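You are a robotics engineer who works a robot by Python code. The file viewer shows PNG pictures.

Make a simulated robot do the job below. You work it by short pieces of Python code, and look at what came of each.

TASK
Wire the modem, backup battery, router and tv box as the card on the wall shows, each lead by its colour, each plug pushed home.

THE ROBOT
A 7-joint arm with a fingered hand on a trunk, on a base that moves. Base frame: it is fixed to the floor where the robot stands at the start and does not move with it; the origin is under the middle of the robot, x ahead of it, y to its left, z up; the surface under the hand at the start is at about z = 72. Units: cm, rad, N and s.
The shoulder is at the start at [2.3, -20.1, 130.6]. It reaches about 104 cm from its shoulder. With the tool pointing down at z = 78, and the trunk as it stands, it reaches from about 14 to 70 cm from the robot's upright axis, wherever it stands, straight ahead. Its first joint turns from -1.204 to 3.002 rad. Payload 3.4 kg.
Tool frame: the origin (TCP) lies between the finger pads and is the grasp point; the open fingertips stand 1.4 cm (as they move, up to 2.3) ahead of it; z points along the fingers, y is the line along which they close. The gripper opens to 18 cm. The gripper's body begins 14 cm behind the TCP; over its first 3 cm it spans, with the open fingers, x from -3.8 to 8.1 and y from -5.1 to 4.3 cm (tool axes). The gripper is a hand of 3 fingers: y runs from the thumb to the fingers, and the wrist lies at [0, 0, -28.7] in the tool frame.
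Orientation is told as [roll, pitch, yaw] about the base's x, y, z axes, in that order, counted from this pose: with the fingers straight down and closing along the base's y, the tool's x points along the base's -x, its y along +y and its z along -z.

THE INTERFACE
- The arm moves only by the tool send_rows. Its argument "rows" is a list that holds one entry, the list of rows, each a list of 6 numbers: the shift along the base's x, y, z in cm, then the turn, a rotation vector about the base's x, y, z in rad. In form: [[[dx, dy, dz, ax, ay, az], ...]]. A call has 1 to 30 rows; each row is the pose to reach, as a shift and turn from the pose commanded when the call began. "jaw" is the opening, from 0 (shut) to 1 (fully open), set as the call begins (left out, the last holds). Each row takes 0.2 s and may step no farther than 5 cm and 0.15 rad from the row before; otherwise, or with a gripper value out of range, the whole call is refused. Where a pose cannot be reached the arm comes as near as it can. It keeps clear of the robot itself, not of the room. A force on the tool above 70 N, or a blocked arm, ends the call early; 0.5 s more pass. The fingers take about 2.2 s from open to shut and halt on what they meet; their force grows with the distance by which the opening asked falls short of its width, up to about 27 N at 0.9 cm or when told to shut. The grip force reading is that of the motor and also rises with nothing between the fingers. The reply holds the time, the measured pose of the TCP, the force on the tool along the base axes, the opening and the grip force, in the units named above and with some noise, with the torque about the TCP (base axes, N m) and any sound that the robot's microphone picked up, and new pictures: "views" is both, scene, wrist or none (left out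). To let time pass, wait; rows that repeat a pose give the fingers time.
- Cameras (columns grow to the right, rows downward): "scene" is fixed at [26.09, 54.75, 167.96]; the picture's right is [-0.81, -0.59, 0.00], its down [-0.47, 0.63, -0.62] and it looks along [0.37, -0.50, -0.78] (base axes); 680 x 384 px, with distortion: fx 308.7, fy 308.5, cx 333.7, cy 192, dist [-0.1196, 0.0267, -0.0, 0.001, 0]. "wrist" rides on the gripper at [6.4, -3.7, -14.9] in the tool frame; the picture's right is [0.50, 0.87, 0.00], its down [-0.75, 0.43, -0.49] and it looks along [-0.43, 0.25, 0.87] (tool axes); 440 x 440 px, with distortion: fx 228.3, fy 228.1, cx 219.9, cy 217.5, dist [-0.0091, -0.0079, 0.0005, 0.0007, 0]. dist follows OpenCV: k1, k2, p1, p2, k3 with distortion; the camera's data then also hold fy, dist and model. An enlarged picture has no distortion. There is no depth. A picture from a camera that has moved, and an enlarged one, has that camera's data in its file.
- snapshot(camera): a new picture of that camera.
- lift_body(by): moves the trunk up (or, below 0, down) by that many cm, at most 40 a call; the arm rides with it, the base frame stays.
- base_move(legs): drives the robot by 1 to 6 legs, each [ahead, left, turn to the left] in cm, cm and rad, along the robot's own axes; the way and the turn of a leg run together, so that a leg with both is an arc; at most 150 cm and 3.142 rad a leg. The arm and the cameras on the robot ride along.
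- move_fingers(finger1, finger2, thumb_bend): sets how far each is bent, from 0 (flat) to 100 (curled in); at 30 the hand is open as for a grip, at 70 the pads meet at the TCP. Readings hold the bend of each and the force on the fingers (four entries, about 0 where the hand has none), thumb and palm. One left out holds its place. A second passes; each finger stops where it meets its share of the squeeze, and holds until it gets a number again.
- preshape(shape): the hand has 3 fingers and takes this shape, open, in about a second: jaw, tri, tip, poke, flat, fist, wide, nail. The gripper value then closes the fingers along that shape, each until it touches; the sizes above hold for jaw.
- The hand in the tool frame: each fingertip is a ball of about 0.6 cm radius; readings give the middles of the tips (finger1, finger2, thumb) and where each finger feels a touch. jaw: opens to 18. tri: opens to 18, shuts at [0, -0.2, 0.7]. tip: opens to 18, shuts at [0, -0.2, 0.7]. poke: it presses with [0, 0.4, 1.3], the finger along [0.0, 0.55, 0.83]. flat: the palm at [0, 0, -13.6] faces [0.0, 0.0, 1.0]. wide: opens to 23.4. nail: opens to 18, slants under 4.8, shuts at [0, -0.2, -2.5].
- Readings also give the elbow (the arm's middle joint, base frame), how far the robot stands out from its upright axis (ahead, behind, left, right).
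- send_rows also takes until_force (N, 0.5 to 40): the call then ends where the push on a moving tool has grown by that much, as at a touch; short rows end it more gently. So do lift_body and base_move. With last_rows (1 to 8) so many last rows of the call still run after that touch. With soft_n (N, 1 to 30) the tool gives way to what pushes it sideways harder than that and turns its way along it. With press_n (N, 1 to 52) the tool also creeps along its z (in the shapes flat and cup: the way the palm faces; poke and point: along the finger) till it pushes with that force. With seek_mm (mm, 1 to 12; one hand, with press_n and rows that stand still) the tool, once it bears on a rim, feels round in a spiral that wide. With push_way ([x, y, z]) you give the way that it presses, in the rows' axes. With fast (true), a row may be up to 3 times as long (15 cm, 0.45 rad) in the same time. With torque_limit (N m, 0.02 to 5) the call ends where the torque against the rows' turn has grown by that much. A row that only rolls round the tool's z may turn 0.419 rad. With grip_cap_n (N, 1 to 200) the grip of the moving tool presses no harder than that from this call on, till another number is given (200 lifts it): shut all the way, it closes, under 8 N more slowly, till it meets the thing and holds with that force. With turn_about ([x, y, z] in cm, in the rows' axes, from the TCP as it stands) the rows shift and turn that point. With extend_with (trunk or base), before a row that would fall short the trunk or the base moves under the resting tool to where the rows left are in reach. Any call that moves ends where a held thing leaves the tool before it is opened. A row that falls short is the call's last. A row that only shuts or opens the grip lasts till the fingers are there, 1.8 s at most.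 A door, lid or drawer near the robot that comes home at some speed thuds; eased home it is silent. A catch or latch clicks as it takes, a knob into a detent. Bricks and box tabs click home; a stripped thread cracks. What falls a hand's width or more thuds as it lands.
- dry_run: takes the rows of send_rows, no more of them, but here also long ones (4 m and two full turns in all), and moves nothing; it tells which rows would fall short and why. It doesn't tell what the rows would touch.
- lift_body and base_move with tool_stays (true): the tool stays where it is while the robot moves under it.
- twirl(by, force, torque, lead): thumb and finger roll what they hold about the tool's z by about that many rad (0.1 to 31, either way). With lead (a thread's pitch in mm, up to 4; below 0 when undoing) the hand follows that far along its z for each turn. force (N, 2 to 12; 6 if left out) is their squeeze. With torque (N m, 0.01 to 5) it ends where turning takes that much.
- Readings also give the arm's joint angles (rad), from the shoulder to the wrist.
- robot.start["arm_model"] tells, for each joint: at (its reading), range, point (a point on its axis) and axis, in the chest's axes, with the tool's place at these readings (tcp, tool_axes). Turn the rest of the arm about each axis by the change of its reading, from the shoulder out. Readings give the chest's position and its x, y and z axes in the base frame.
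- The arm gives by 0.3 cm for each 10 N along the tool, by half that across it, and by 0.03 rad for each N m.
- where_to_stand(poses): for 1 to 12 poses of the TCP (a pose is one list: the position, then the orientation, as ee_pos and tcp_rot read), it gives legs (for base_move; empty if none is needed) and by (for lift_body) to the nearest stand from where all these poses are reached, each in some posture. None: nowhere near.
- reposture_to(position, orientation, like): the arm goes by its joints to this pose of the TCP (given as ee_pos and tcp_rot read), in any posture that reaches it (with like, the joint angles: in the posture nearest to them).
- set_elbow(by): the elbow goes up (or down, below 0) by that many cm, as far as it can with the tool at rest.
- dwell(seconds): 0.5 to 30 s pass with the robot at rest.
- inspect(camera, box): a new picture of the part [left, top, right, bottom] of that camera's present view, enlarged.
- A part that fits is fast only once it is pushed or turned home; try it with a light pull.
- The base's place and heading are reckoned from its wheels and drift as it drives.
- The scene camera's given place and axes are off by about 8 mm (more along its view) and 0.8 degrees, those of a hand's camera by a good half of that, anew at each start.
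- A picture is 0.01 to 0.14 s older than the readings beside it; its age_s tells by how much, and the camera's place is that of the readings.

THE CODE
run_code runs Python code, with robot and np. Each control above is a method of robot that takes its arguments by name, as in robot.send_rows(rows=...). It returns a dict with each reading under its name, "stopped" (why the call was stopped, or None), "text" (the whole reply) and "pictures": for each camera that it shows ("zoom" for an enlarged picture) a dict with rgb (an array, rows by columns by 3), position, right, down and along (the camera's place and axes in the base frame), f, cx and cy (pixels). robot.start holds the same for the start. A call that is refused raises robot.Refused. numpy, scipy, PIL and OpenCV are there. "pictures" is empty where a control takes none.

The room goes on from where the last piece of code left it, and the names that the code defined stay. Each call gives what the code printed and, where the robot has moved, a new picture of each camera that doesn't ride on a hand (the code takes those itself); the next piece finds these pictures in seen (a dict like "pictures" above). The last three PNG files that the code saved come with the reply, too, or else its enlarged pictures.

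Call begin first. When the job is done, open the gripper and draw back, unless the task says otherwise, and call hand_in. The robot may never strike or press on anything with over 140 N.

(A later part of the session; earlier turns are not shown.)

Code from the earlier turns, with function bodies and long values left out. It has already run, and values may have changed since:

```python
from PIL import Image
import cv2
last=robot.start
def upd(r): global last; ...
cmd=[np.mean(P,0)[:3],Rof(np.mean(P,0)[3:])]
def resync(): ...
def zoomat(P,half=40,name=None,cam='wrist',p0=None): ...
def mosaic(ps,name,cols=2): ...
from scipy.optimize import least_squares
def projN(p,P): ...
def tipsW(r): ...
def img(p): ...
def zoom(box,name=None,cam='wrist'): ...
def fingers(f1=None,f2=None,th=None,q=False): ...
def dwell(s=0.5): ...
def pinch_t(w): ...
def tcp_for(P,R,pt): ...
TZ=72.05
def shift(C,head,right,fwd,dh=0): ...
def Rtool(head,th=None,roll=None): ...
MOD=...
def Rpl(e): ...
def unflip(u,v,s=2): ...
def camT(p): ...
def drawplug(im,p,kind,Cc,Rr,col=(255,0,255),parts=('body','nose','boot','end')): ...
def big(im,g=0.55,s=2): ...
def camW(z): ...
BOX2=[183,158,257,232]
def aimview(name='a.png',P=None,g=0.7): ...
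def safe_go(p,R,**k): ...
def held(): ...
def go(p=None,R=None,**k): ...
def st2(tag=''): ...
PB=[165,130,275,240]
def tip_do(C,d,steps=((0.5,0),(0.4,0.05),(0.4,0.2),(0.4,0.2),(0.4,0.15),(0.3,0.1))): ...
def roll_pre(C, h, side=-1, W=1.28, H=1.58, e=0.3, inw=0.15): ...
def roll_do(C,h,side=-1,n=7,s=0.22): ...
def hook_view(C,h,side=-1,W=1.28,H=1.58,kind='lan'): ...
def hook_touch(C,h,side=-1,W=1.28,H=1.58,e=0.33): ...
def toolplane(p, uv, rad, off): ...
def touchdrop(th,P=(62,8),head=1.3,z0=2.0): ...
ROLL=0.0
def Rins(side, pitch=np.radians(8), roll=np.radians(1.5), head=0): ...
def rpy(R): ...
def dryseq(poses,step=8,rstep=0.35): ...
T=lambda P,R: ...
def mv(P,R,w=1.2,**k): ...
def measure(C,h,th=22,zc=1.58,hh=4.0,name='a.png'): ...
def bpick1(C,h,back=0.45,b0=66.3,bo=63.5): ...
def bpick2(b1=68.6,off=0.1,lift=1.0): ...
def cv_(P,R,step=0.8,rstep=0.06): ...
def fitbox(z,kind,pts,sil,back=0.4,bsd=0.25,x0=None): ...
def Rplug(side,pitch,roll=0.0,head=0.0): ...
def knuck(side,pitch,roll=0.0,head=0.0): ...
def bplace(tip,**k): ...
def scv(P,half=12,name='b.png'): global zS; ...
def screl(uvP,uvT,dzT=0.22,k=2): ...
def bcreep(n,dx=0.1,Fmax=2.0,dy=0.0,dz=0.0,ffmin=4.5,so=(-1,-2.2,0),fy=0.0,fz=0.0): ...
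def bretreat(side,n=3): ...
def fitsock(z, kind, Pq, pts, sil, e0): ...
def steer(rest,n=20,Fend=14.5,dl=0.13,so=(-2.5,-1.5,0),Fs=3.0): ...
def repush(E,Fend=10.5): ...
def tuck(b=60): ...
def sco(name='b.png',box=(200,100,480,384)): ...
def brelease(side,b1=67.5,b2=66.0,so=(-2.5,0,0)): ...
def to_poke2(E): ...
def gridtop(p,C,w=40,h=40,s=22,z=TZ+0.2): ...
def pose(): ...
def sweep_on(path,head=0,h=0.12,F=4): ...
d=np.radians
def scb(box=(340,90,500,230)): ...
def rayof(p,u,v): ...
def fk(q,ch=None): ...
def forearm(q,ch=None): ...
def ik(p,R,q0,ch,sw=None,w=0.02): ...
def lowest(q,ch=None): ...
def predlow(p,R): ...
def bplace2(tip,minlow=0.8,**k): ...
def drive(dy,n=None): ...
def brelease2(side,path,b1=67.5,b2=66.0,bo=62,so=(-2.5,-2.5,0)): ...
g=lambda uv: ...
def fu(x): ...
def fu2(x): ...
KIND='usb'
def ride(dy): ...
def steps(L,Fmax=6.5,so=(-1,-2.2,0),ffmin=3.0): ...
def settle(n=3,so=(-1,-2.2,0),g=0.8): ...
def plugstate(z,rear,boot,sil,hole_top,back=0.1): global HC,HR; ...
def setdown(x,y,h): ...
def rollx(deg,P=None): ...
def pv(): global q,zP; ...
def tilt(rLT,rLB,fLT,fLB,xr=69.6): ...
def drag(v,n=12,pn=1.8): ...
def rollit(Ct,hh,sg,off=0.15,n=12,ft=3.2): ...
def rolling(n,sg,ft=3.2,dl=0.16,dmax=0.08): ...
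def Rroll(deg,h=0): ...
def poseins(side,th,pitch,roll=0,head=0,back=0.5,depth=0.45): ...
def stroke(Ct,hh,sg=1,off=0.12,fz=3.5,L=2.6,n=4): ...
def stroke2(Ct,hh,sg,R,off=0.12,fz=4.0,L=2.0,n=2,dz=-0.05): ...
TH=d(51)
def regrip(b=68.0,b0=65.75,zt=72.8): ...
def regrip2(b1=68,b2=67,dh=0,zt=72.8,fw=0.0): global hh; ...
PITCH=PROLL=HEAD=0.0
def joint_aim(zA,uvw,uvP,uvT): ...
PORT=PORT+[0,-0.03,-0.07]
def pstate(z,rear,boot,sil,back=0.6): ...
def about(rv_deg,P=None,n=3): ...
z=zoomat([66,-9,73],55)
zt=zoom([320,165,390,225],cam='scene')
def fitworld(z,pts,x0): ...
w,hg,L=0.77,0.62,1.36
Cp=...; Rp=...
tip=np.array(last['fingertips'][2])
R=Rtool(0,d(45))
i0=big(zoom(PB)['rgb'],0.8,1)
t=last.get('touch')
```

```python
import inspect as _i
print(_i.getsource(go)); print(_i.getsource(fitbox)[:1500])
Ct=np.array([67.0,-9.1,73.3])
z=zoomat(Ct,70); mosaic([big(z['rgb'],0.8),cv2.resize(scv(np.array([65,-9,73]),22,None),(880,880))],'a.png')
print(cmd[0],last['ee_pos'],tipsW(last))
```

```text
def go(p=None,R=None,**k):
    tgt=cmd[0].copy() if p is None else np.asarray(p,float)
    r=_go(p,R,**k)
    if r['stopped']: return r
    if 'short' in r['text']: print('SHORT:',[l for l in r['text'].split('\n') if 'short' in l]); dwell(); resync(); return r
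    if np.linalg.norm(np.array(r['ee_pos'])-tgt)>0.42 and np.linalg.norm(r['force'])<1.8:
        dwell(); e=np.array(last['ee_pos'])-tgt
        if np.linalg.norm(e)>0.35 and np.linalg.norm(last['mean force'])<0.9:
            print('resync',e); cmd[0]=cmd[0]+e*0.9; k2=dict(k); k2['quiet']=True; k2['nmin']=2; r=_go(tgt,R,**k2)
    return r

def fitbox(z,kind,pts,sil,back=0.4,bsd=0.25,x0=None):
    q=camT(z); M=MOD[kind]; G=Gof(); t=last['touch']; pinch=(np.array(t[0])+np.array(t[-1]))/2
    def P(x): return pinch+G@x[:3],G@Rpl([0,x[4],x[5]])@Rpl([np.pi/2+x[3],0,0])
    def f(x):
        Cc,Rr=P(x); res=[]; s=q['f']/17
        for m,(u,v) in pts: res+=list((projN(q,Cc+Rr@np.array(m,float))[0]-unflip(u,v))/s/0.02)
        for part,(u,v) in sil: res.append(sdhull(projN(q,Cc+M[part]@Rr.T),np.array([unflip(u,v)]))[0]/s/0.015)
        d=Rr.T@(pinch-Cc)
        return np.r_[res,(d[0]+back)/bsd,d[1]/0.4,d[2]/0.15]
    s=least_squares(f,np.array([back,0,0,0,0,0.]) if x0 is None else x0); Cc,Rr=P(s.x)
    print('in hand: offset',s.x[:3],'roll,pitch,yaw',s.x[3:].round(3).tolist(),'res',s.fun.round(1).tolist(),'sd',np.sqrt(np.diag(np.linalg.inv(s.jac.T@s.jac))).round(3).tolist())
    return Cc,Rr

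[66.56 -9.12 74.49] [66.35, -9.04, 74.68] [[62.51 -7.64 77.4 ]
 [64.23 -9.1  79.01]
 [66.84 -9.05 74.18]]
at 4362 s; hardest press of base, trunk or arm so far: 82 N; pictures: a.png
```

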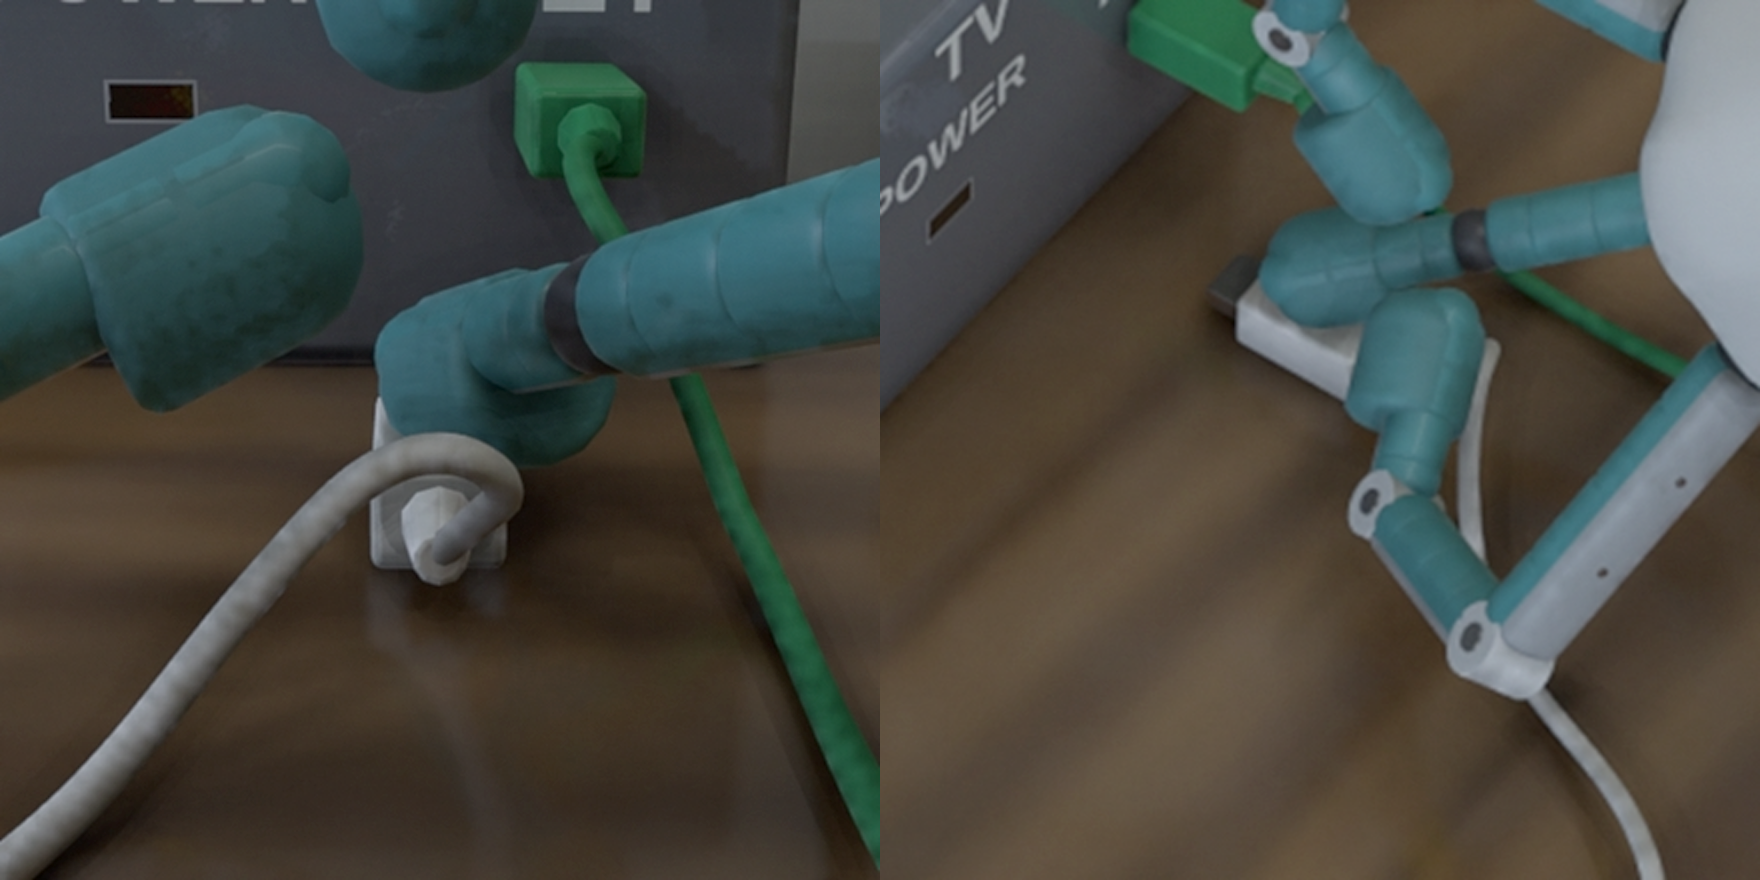

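```python
def drag(dv,n,f0=3.0):
    dv=np.array(dv,float)/n; ims=[]
    for i in range(n):
        f=last['finger forces'][4]; dz=np.clip((f-f0)*0.025,-0.05,0.05)
        go(cmd[0]+[dv[0],dv[1],dz],quiet=True); dwell()
        t=last.get('touch'); W=np.array(last['ee_pos'])+cmd[1]@np.array(t[-1]) if t and t[-1] is not None else None
        print(last['ee_pos'],last['mean force'],last['finger forces'][4],W)
        if last['finger forces'][4]<0.8: break
    P=tipsW(last)[2]
    z=zoomat(P-[0,0,1],70); mosaic([big(z['rgb'],0.8),cv2.resize(scv(P+[-1,-1,-1],22,None),(880,880))],'a.png')
drag([-0.6,1.6],7)
```

```text
[66.31, -8.92, 74.6] [0.72, -0.32, 2.5] 2.5 [67.03 -8.8  73.28]
[66.33, -8.6, 74.62] [0.86, -0.21, 2.3] 2.4 [67.17 -8.51 73.27]
[66.19, -8.22, 74.52] [-0.21, 0.09, 1.86] 1.7 [67.02 -8.13 73.13]
[66.12, -8.06, 74.51] [0.78, 0.3, 1.71] 2.5 [66.8  -7.94 73.26]
[65.84, -7.88, 74.56] [0.52, 0.5, 1.69] 2.1 [66.46 -8.01 73.3 ]
[65.83, -7.68, 74.34] [-0.05, -0.16, 1.54] 1.2 [65.97 -8.03 73.19]
[65.89, -7.35, 74.36] [-0.09, 0.05, 0.47] 0.0 None
at 4370 s; hardest press of base, trunk or arm so far: 82 N; pictures: scene, a.png
```

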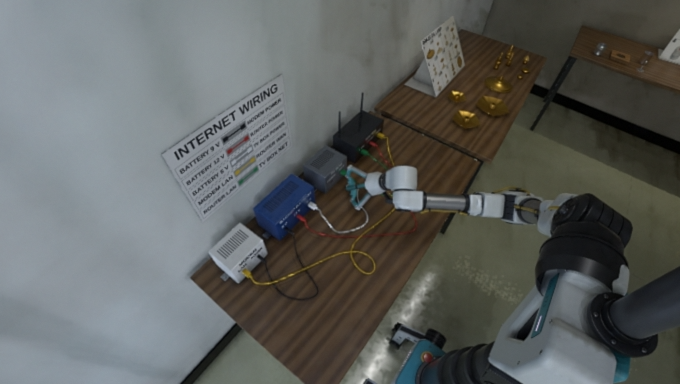

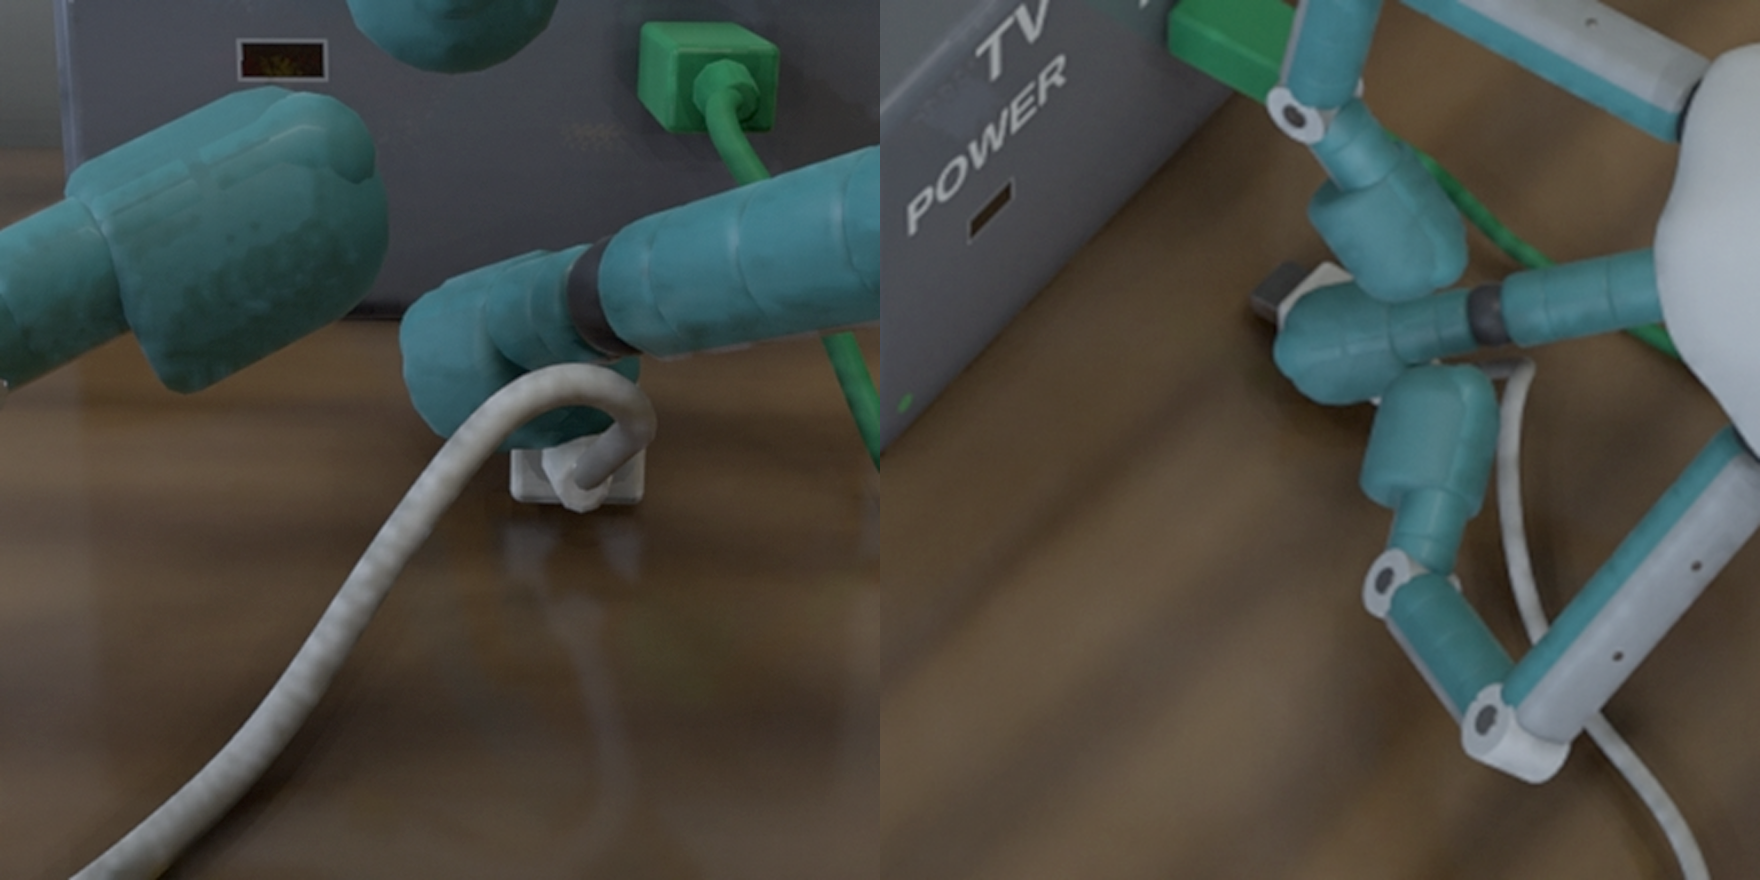

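```python
go(cmd[0]+[0,0.5,1.0],step=0.3,quiet=True,until_force=4); go(cmd[0]+[0.3,0,3],step=0.6,quiet=True,until_force=4); dwell(); resync()
P=np.array([66.5,-9,73.])
z=zoomat(P,70); mosaic([big(z['rgb'],0.8),cv2.resize(scv(P+[-1,-1,0],22,None),(880,880))],'a.png'); print(last['mean force'])
```

```text
[0.36, -0.54, 0.24]
at 4374 s; hardest press of base, trunk or arm so far: 82 N; pictures: scene, a.png
```

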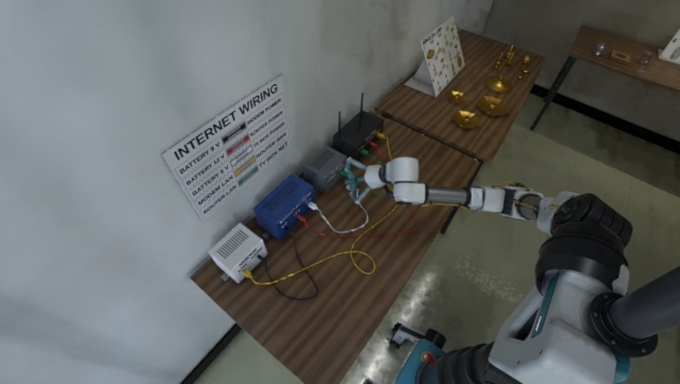

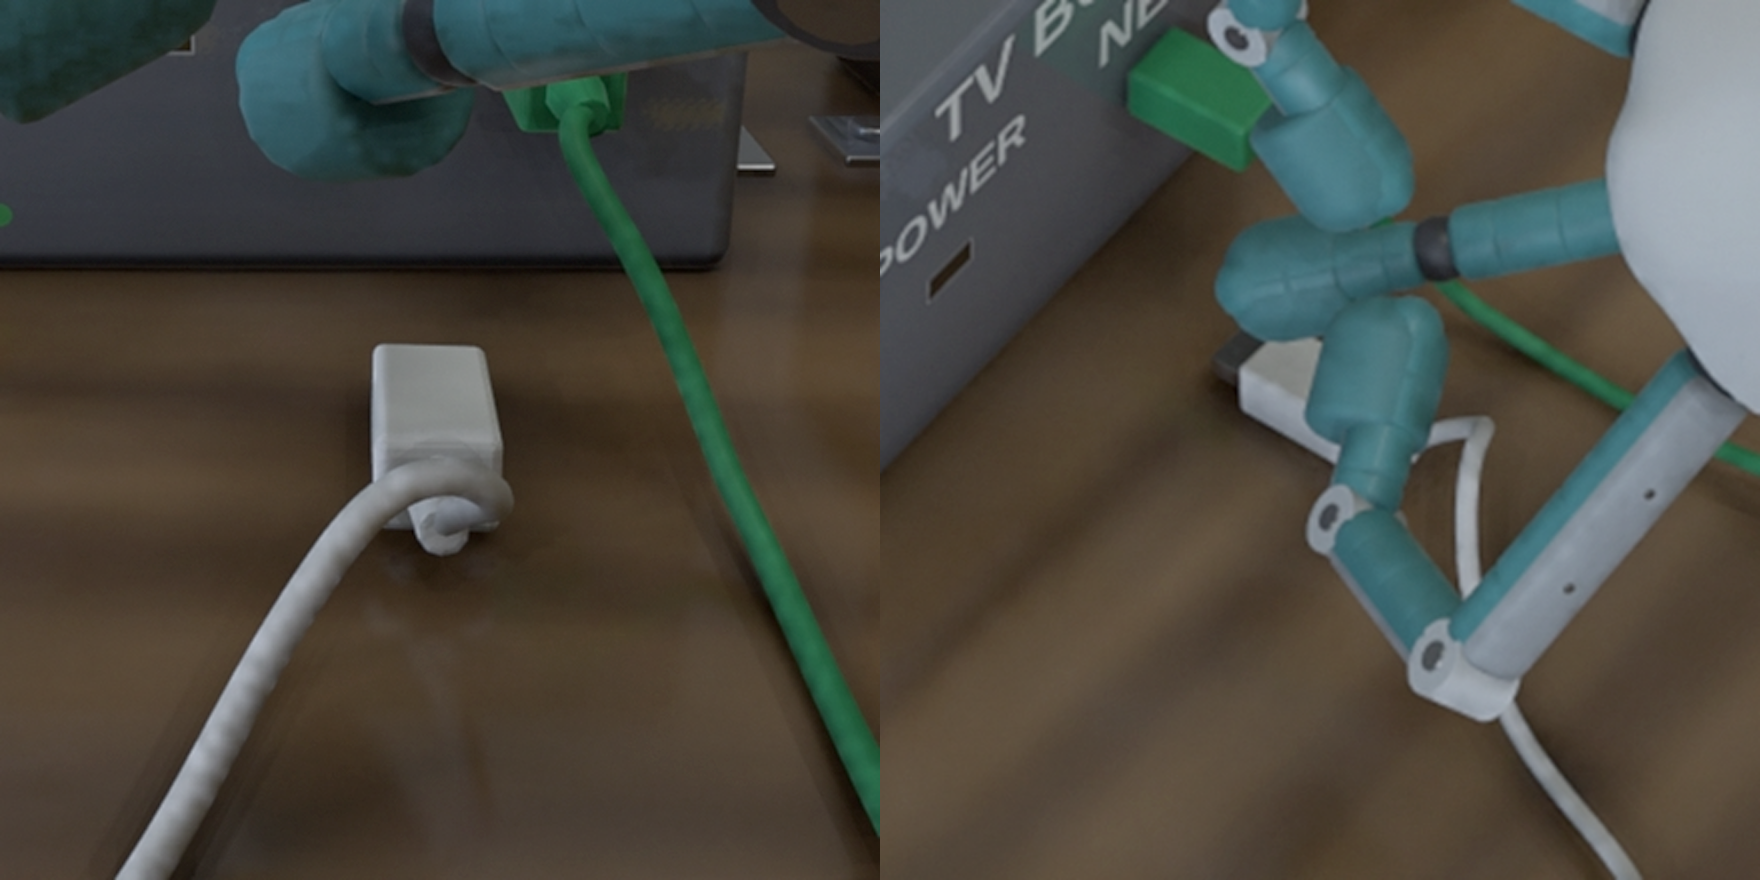

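```python
print(MOD['usb']['body'].min(0),MOD['usb']['body'].max(0),MOD['usb']['nose'].min(0),MOD['usb']['nose'].max(0), np.degrees(ROLL), np.degrees(TH))
go(cmd[0]+[-4,1,4],step=1.0,quiet=True); dwell(); resync()
tuck(60)
CF=np.array([66.9,-8.9,TZ]); hh=0.0
zM=measure(CF,hh,th=35,zc=1.28)
```

```text
[-1.38 -0.79 -0.64] [1.38 0.79 0.64] [ 1.38 -0.6  -0.22] [2.33 0.6  0.22] 0.0 51.0
[[2.48, 1.46, 0.69], [-1.39, 0.73, -4.56], [0.06, -2.86, 0.7]]
at 4384 s; hardest press of base, trunk or arm so far: 82 N; pictures: scene, a.png
```

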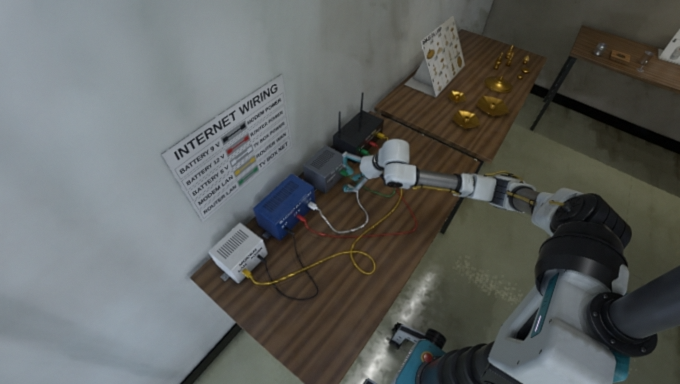

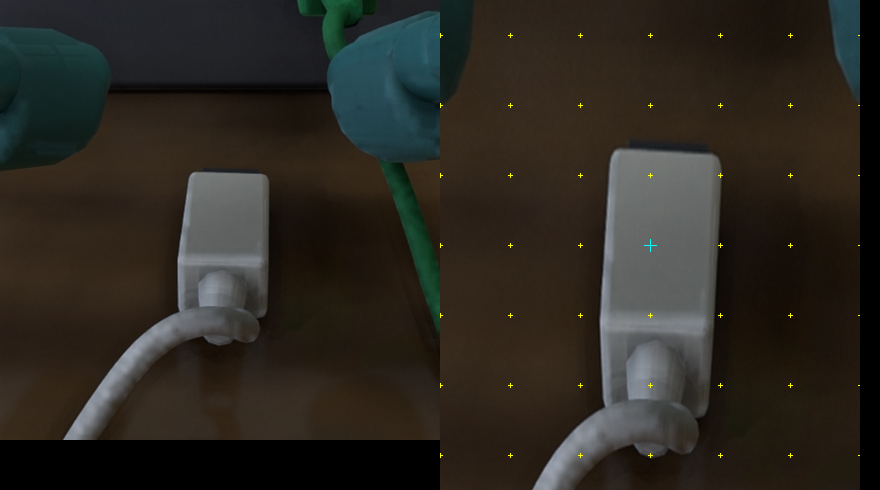

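```python
CF,hh=shift(CF,hh,0.15,0.07,np.radians(-2.5)); TH=np.radians(51); print(CF,hh)
R=Rtool(hh); print(predlow(tcp_for(np.array([CF[0],CF[1],TZ+1.0]),R,pinch_t(1.2)),R))
bpick1(CF,hh,back=0.2,b0=65.7,bo=64.3)
print(lowest(last['joint angles']))
```

```text
[66.97 -9.05 72.05] -0.04363323129985824
(np.float64(11.8), np.float64(1.82), np.float64(0.0))
down z 74.84 F [0.27, 0.07, -0.34] ff 0.1 0.0 tipz [73.68 73.58] q None tips [1.67, 1.06, 0.71] [0.01, -2.01, 0.75]
near z 74.86 F [-0.07, 0.45, -0.65] ff 0.0 0.0 tipz [73.66 73.71] q None tips [1.57, 0.87, 0.77] [-0.04, -1.84, 0.73]
12.4
at 4391 s; hardest press of base, trunk or arm so far: 82 N; pictures: scene, a.png
```

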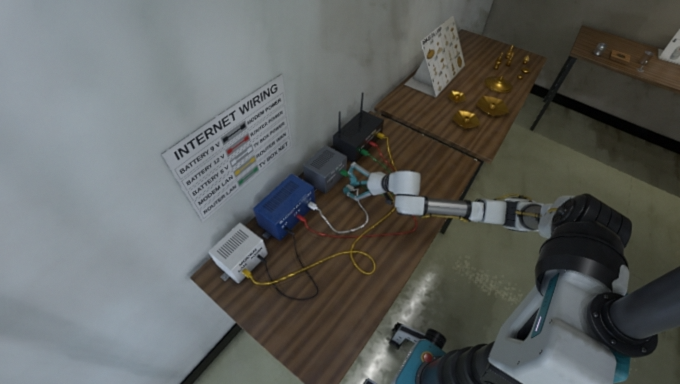

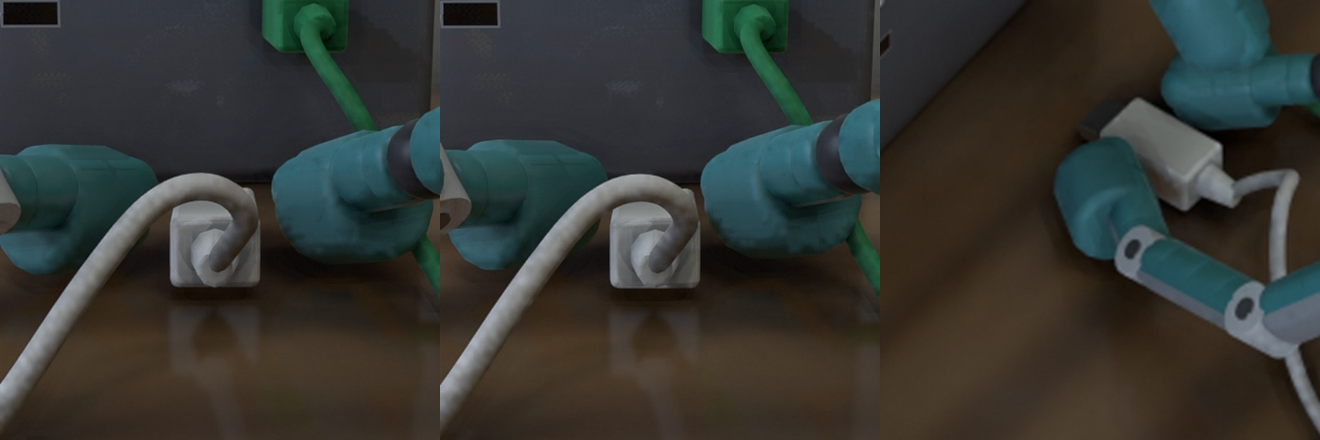

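```python
for i in range(30):
    zt=tipsW(last)[[0,2],2].min()
    if zt<72.82 or max(last['finger forces'])>0.35 or last['mean force'][2]>0.9: break
    go(cmd[0]-[0,0,0.12 if zt>73.2 else 0.045],quiet=True); dwell()
st2('ready %d'%i); print(last.get('touch'))
z=zoom(BOX2); mosaic([big(z['rgb'],0.8),cv2.resize(scv(CF+[0,-2.2,1],8,None),(880,880))],'a.png')
```

```text
ready 10 z 73.97 F [0.1, -0.07, 0.03] ff 0.1 0.1 tipz [72.77 72.82] q None tips [1.57, 0.87, 0.77] [-0.04, -1.84, 0.73]
None
at 4400 s; hardest press of base, trunk or arm so far: 82 N; pictures: scene, a.png
```

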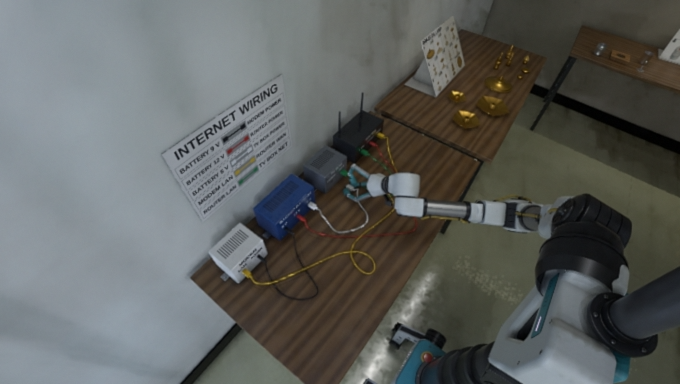

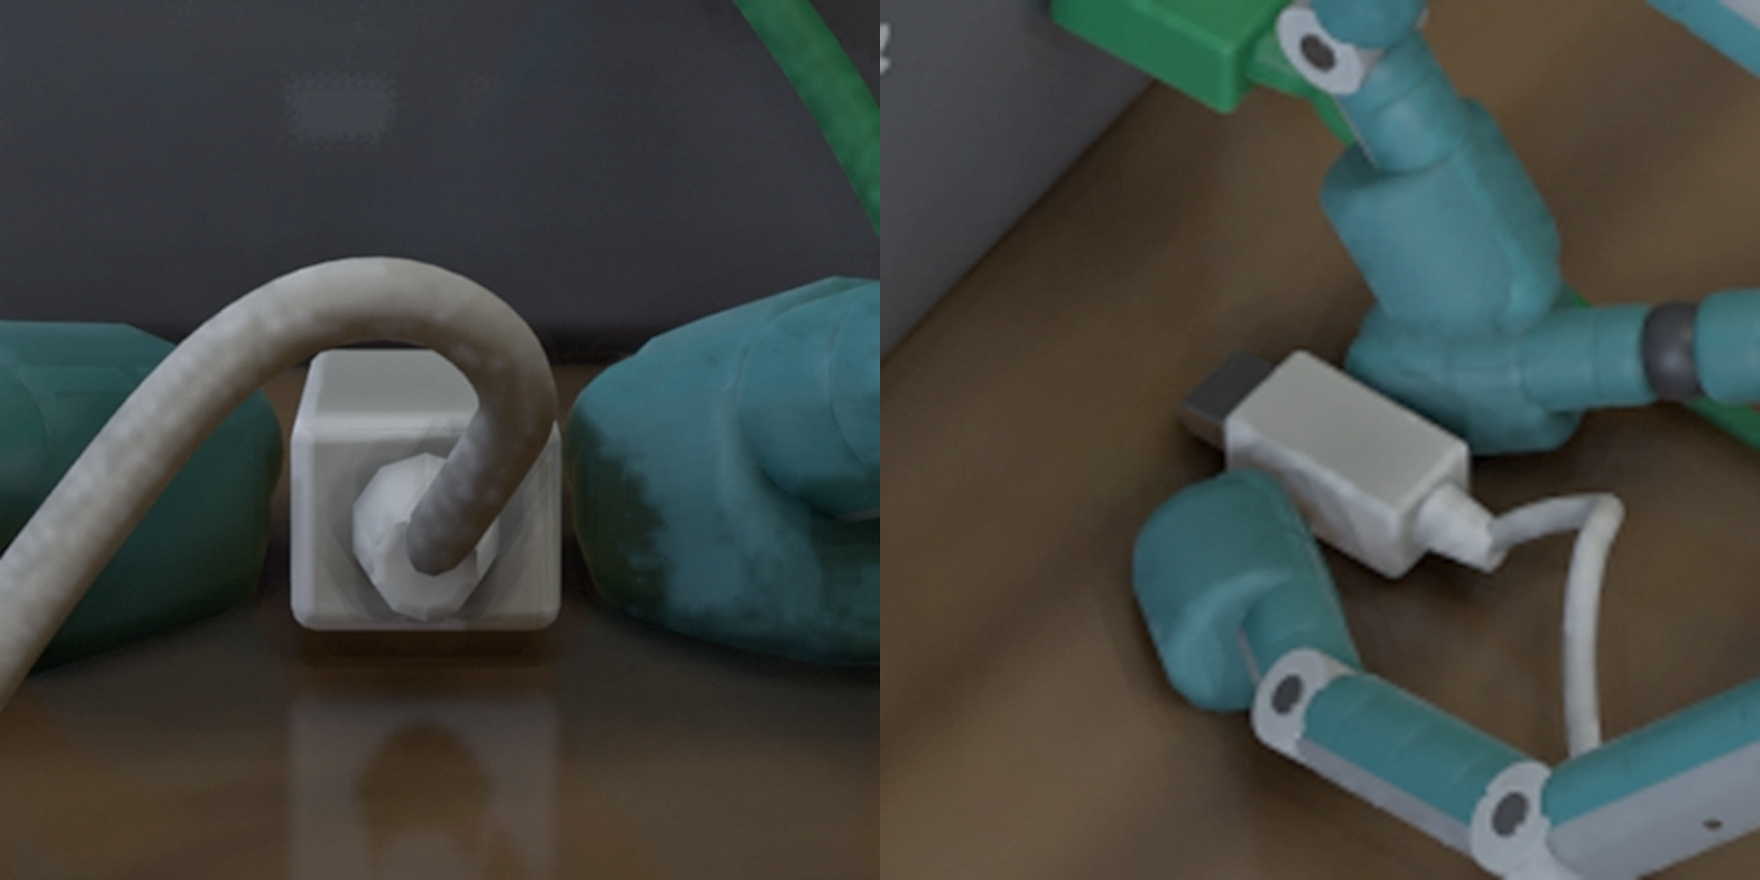

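```python
fingers(68,None,68.05); dwell(); st2('shut'); print(last.get('touch'),last['bend'])
z=zoom(BOX2); mosaic([big(z['rgb'],0.8),cv2.resize(scv(CF+[0,-2.2,1],8,None),(880,880))],'a.png')
```

```text
tips [[0.97, 0.91, 0.97], [-1.39, 0.73, -4.56], [0.07, -1.14, 0.79]] bend [67.0, 74.0, 68.0] ff [10.9, 0.0, 0.0, 0.0, 10.9, 0.1] F [-0.6, -0.6, -0.4] None
shut z 73.97 F [-0.4, 0.22, -0.17] ff 11.2 11.4 tipz [73.03 73.1 ] q 0.08 tips [1.1, 0.92, 0.88] [0.05, -1.06, 0.68]
[[0.99, 0.54, 0.84], None, [0.25, -0.86, 0.77]] [66.0, 74.0, 68.0]
at 4402 s; hardest press of base, trunk or arm so far: 82 N; pictures: scene, a.png
```

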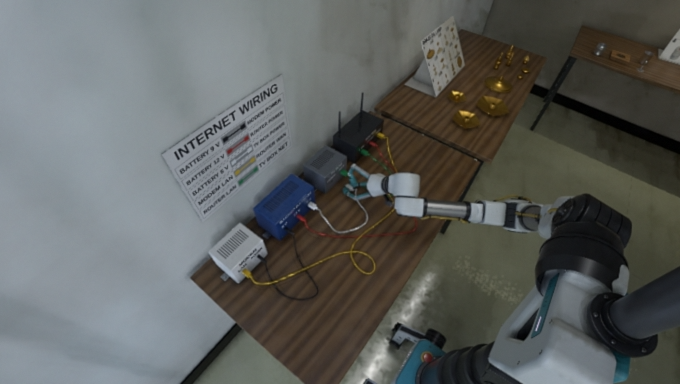

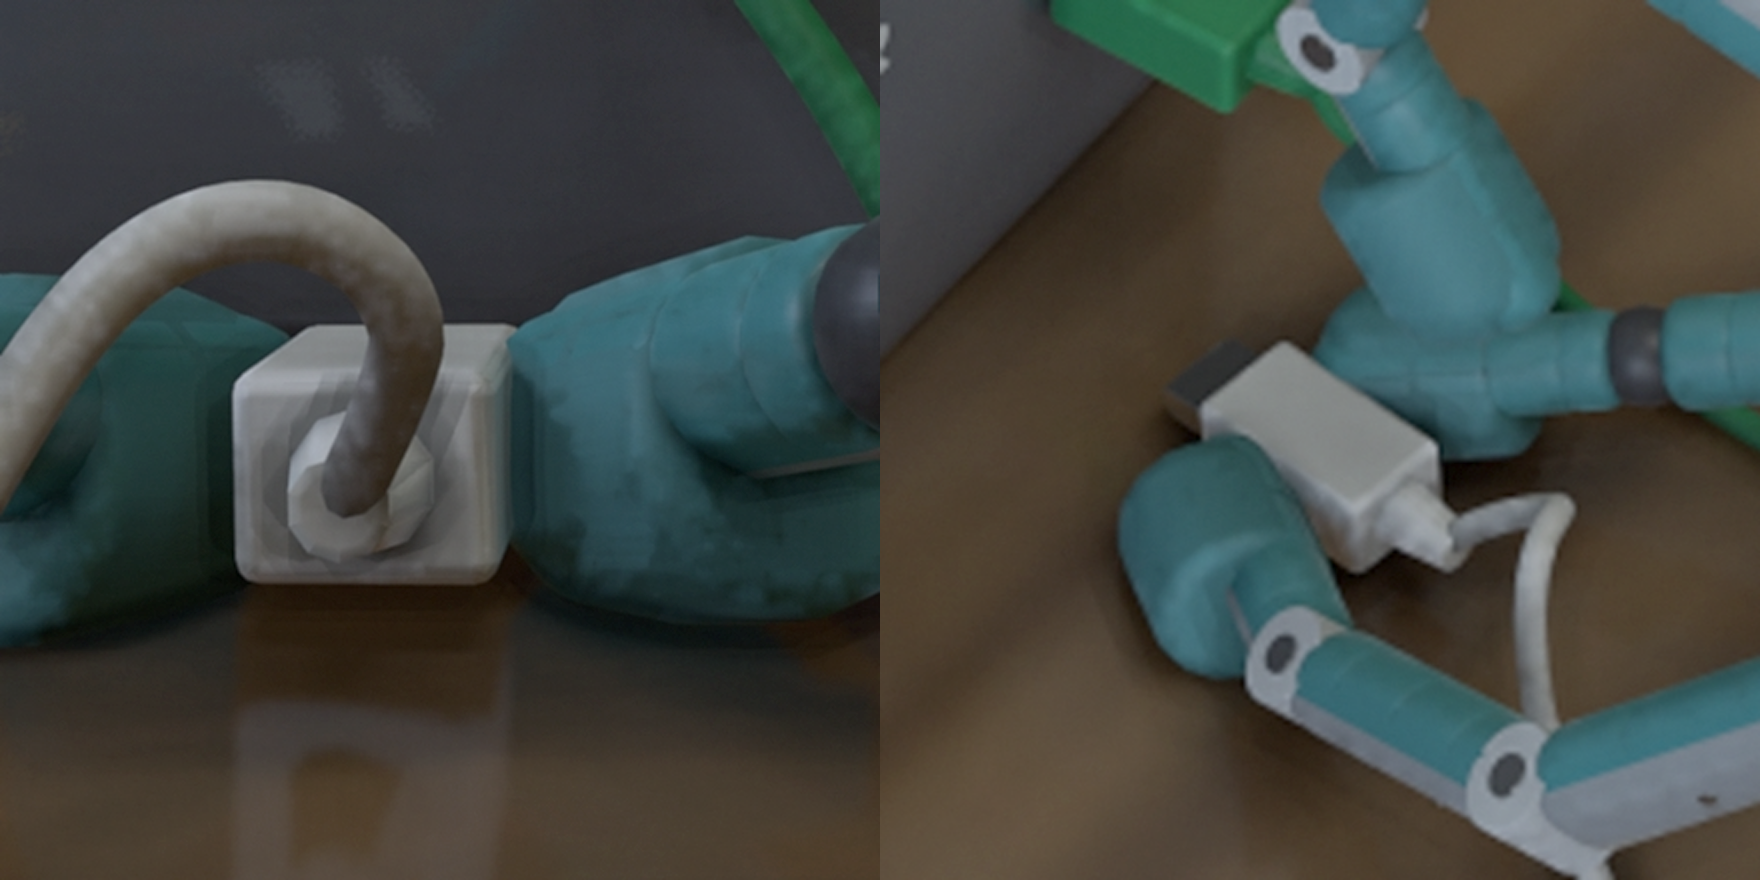

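```python
go(cmd[0]+[0,0,1.2],step=0.25,quiet=True); dwell(1); st2('up'); print(last.get('touch'),last['bend'])
if held():
    go(cmd[0]+[-1.5,4.0,0],step=0.5,quiet=True,until_force=5); dwell(1); st2('left'); print(last.get('touch'),last['bend'])
zH=zoom(BOX2); mosaic([big(zH['rgb'],0.8),cv2.resize(scv(cmd[0]+[0.5,-2.2,-1],8,None),(880,880))],'a.png')
```

```text
up z 75.13 F [0.18, 0.15, -0.07] ff 11.3 11.3 tipz [74.19 74.26] q -0.0 tips [1.1, 0.92, 0.88] [0.05, -1.06, 0.68]
[[0.79, 0.65, 0.97], None, [0.16, -0.81, 0.79]] [66.0, 74.0, 68.0]
left z 75.13 F [-0.16, 0.03, 0.16] ff 11.3 11.2 tipz [74.19 74.26] q 0.07 tips [1.1, 0.92, 0.88] [0.05, -1.06, 0.68]
[[0.92, 0.52, 0.93], None, [0.15, -0.78, 0.87]] [66.0, 74.0, 68.0]
at 4407 s; hardest press of base, trunk or arm so far: 82 N; pictures: scene, a.png
```

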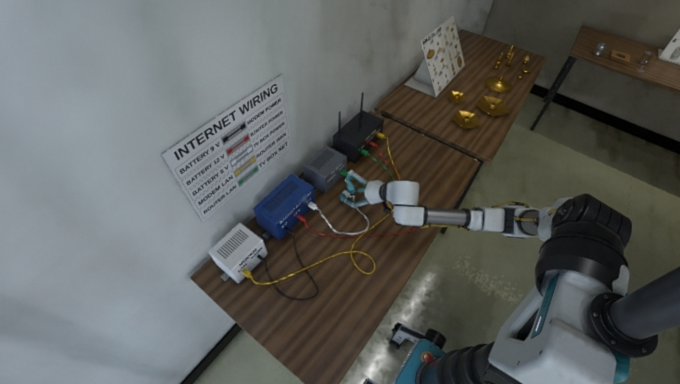

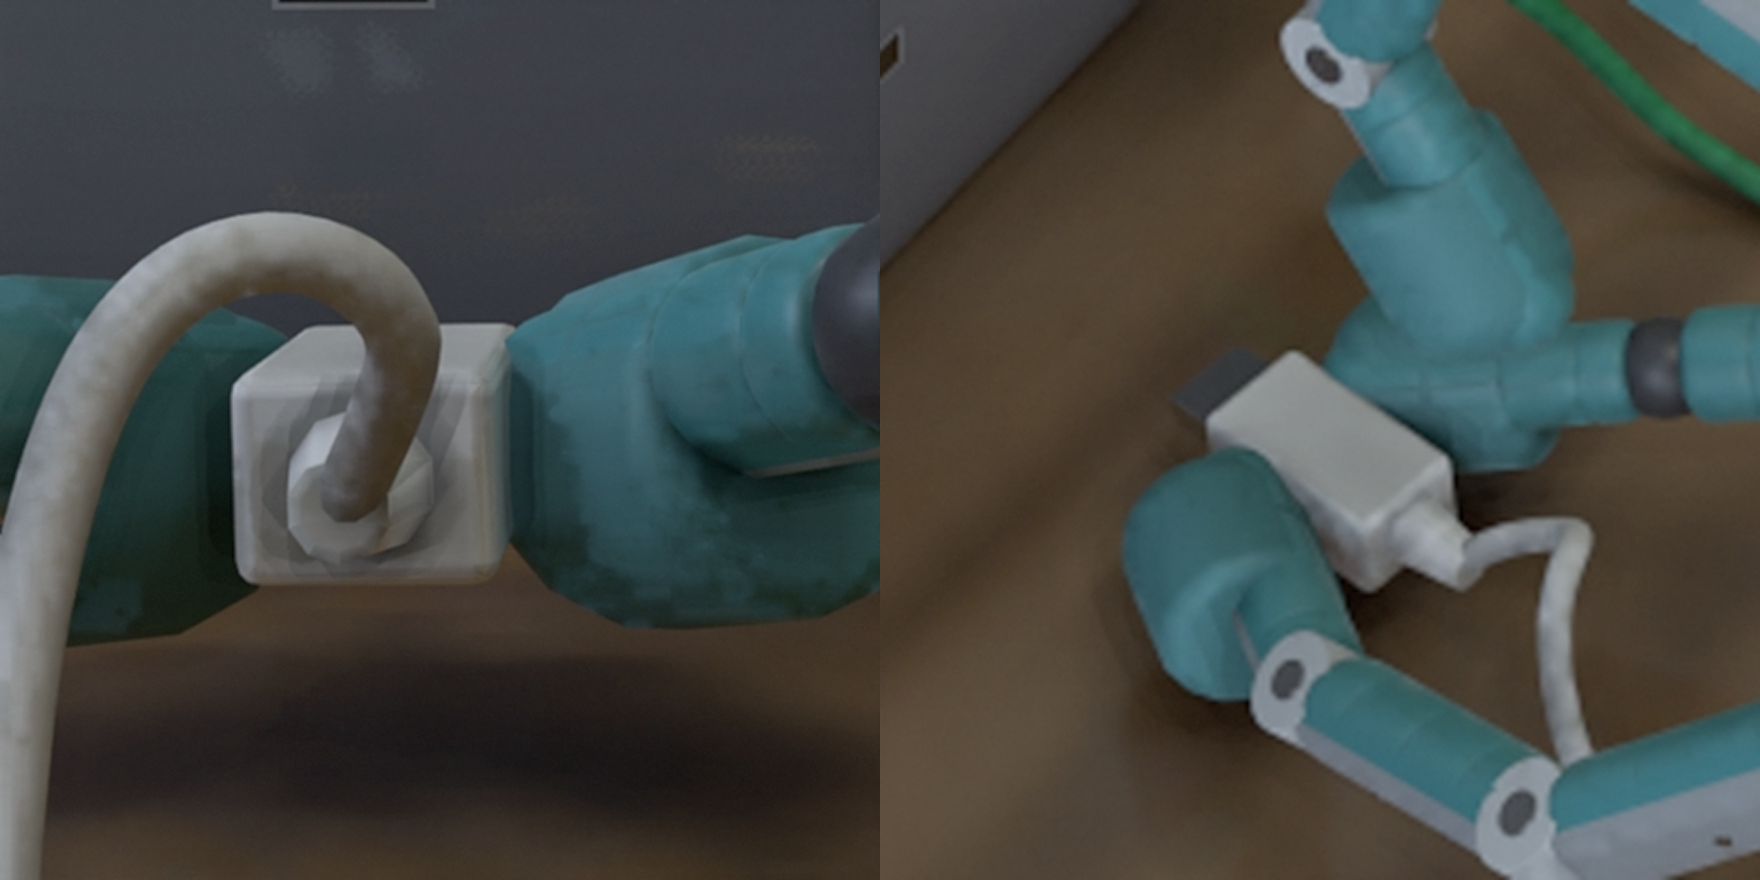

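```python
KIND='usb'; SIDE=1
sil=[(232,400),(237,560),(265,585),(470,586),(325,326),(495,324),(270,353)]
HC,HR=fitbox(zH,KIND,[((-1.38,0,0),(361,484)),((-2.36,0,0),(339,515))],[('body',p) for p in sil],back=0.3,bsd=0.2,x0=np.array([0.3,0,0,-np.pi/2,0,0]))
Rw=cmd[1]@HR; a_=Rw[:,0]
print('yaw %.1f pitchdown %.1f roll %.1f'%(np.degrees(np.arctan2(a_[1],a_[0])),np.degrees(-np.arcsin(a_[2])),np.degrees(np.arcsin(Rw[2,1]))), cmd[0]+cmd[1]@HC)
print(np.degrees([PITCH,PROLL,HEAD]),PORT)
im=drawplug(img(zH),camT(zH),KIND,HC,HR,parts=('body','nose','end','boot')); Image.fromarray(big(im,0.8)).save('a.png')
```

```text
in hand: offset [ 0.23  0.04 -0.11] roll,pitch,yaw [-1.601, 0.101, -0.101] res [0.2, -0.0, -0.2, -0.1, 0.1, -0.3, -0.0, 0.3, -0.2, 0.0, 0.4, 0.3, -0.2, 0.6] sd [0.156, 0.025, 0.044, 0.011, 0.007, 0.014]
yaw -8.3 pitchdown 5.8 roll -1.7 [65.77 -4.87 74.06]
[0. 0. 0.] [72.71 -4.67 76.57]
at 4407 s; hardest press of base, trunk or arm so far: 82 N; pictures: a.png
```

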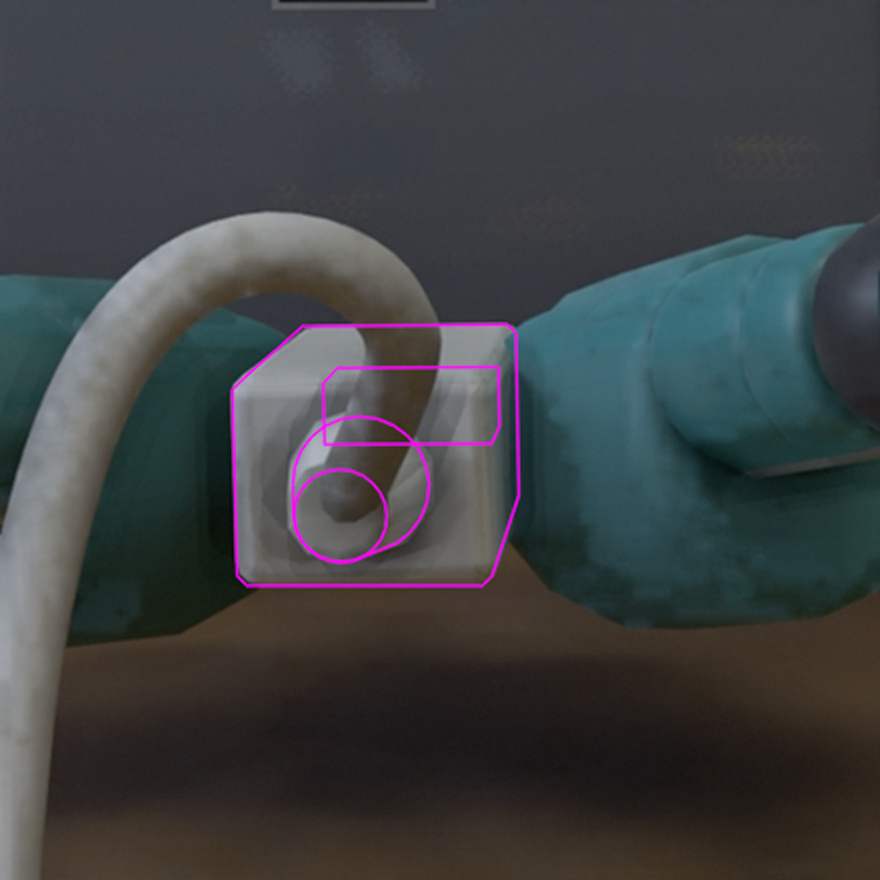

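```python
PITCH=np.radians(0.3); PROLL=np.radians(1.0); HEAD=0.0
ok=bplace2(PORT+[-3,0,-1]) and bplace2(PORT+[-1.6,0,-1]); st2()
zA=aimview('a.png'); scv(PORT+[-1.5,-2.2,0],6); print(last.get('touch'))
```

```text
pred (np.float64(11.9), np.float64(1.88), np.float64(0.0)) now 12.0 [0.157, 0.733, -0.506, 1.883, 0.093, -0.721, -0.274] tip-port [-3. -0. -1.] [0.13, -0.02, -0.17] [1.61, 23.74, 120.78]
pred (np.float64(11.9), np.float64(1.84), np.float64(0.0)) now 12.0 [0.199, 0.721, -0.522, 1.845, 0.11, -0.716, -0.288] tip-port [-1.6 -0.  -1. ] [-0.07, 0.27, 0.1] [1.63, 23.75, 120.78]
 z 76.67 F [-0.07, 0.27, 0.1] ff 11.2 11.3 tipz [75.83 75.78] q 0.05 tips [1.1, 0.92, 0.88] [0.05, -1.06, 0.68]
[[0.98, 0.62, 0.89], None, [0.22, -0.79, 0.77]]
at 4411 s; hardest press of base, trunk or arm so far: 82 N; pictures: scene, a.png, b.png
```

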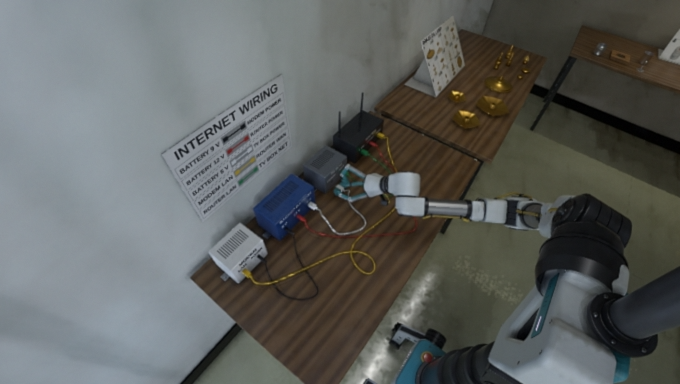

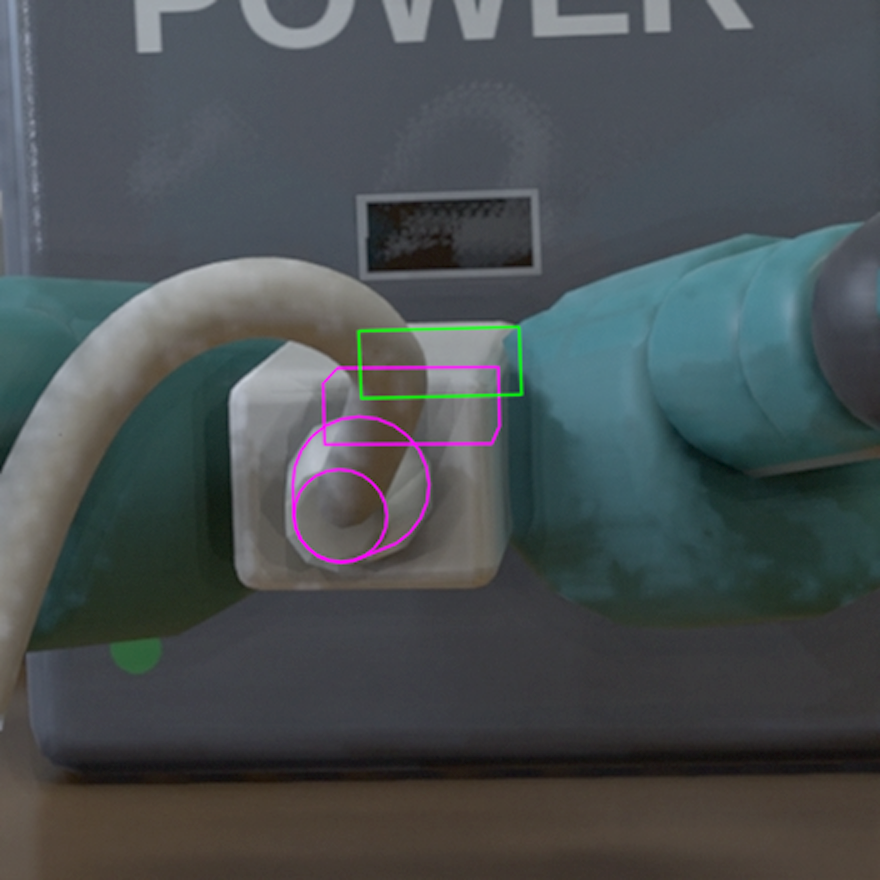

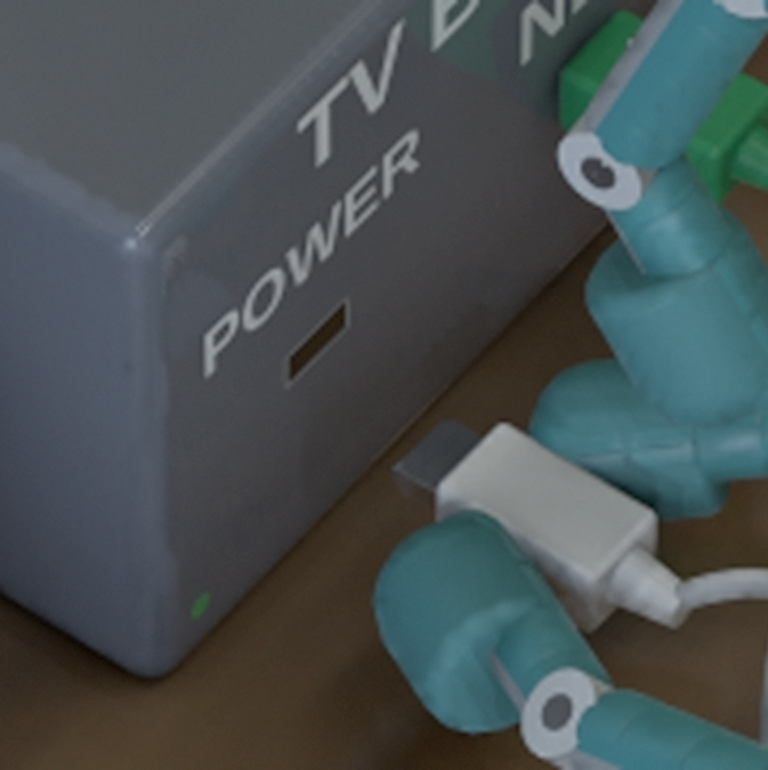

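```python
dwell(2); zH=zoom(BOX2); Image.fromarray(big(zH['rgb'],0.7)).save('a.png'); st2()
Image.fromarray(cv2.resize(big(zH['rgb'],0.7)[170:610,180:620],None,fx=2,fy=2,interpolation=cv2.INTER_CUBIC)).save('b.png')
```

```text
z 76.67 F [0.15, 0.11, -0.23] ff 11.4 11.2 tipz [75.83 75.78] q 0.06 tips [1.1, 0.92, 0.88] [0.05, -1.06, 0.68]
at 4413 s; hardest press of base, trunk or arm so far: 82 N; pictures: scene, a.png, b.png
```

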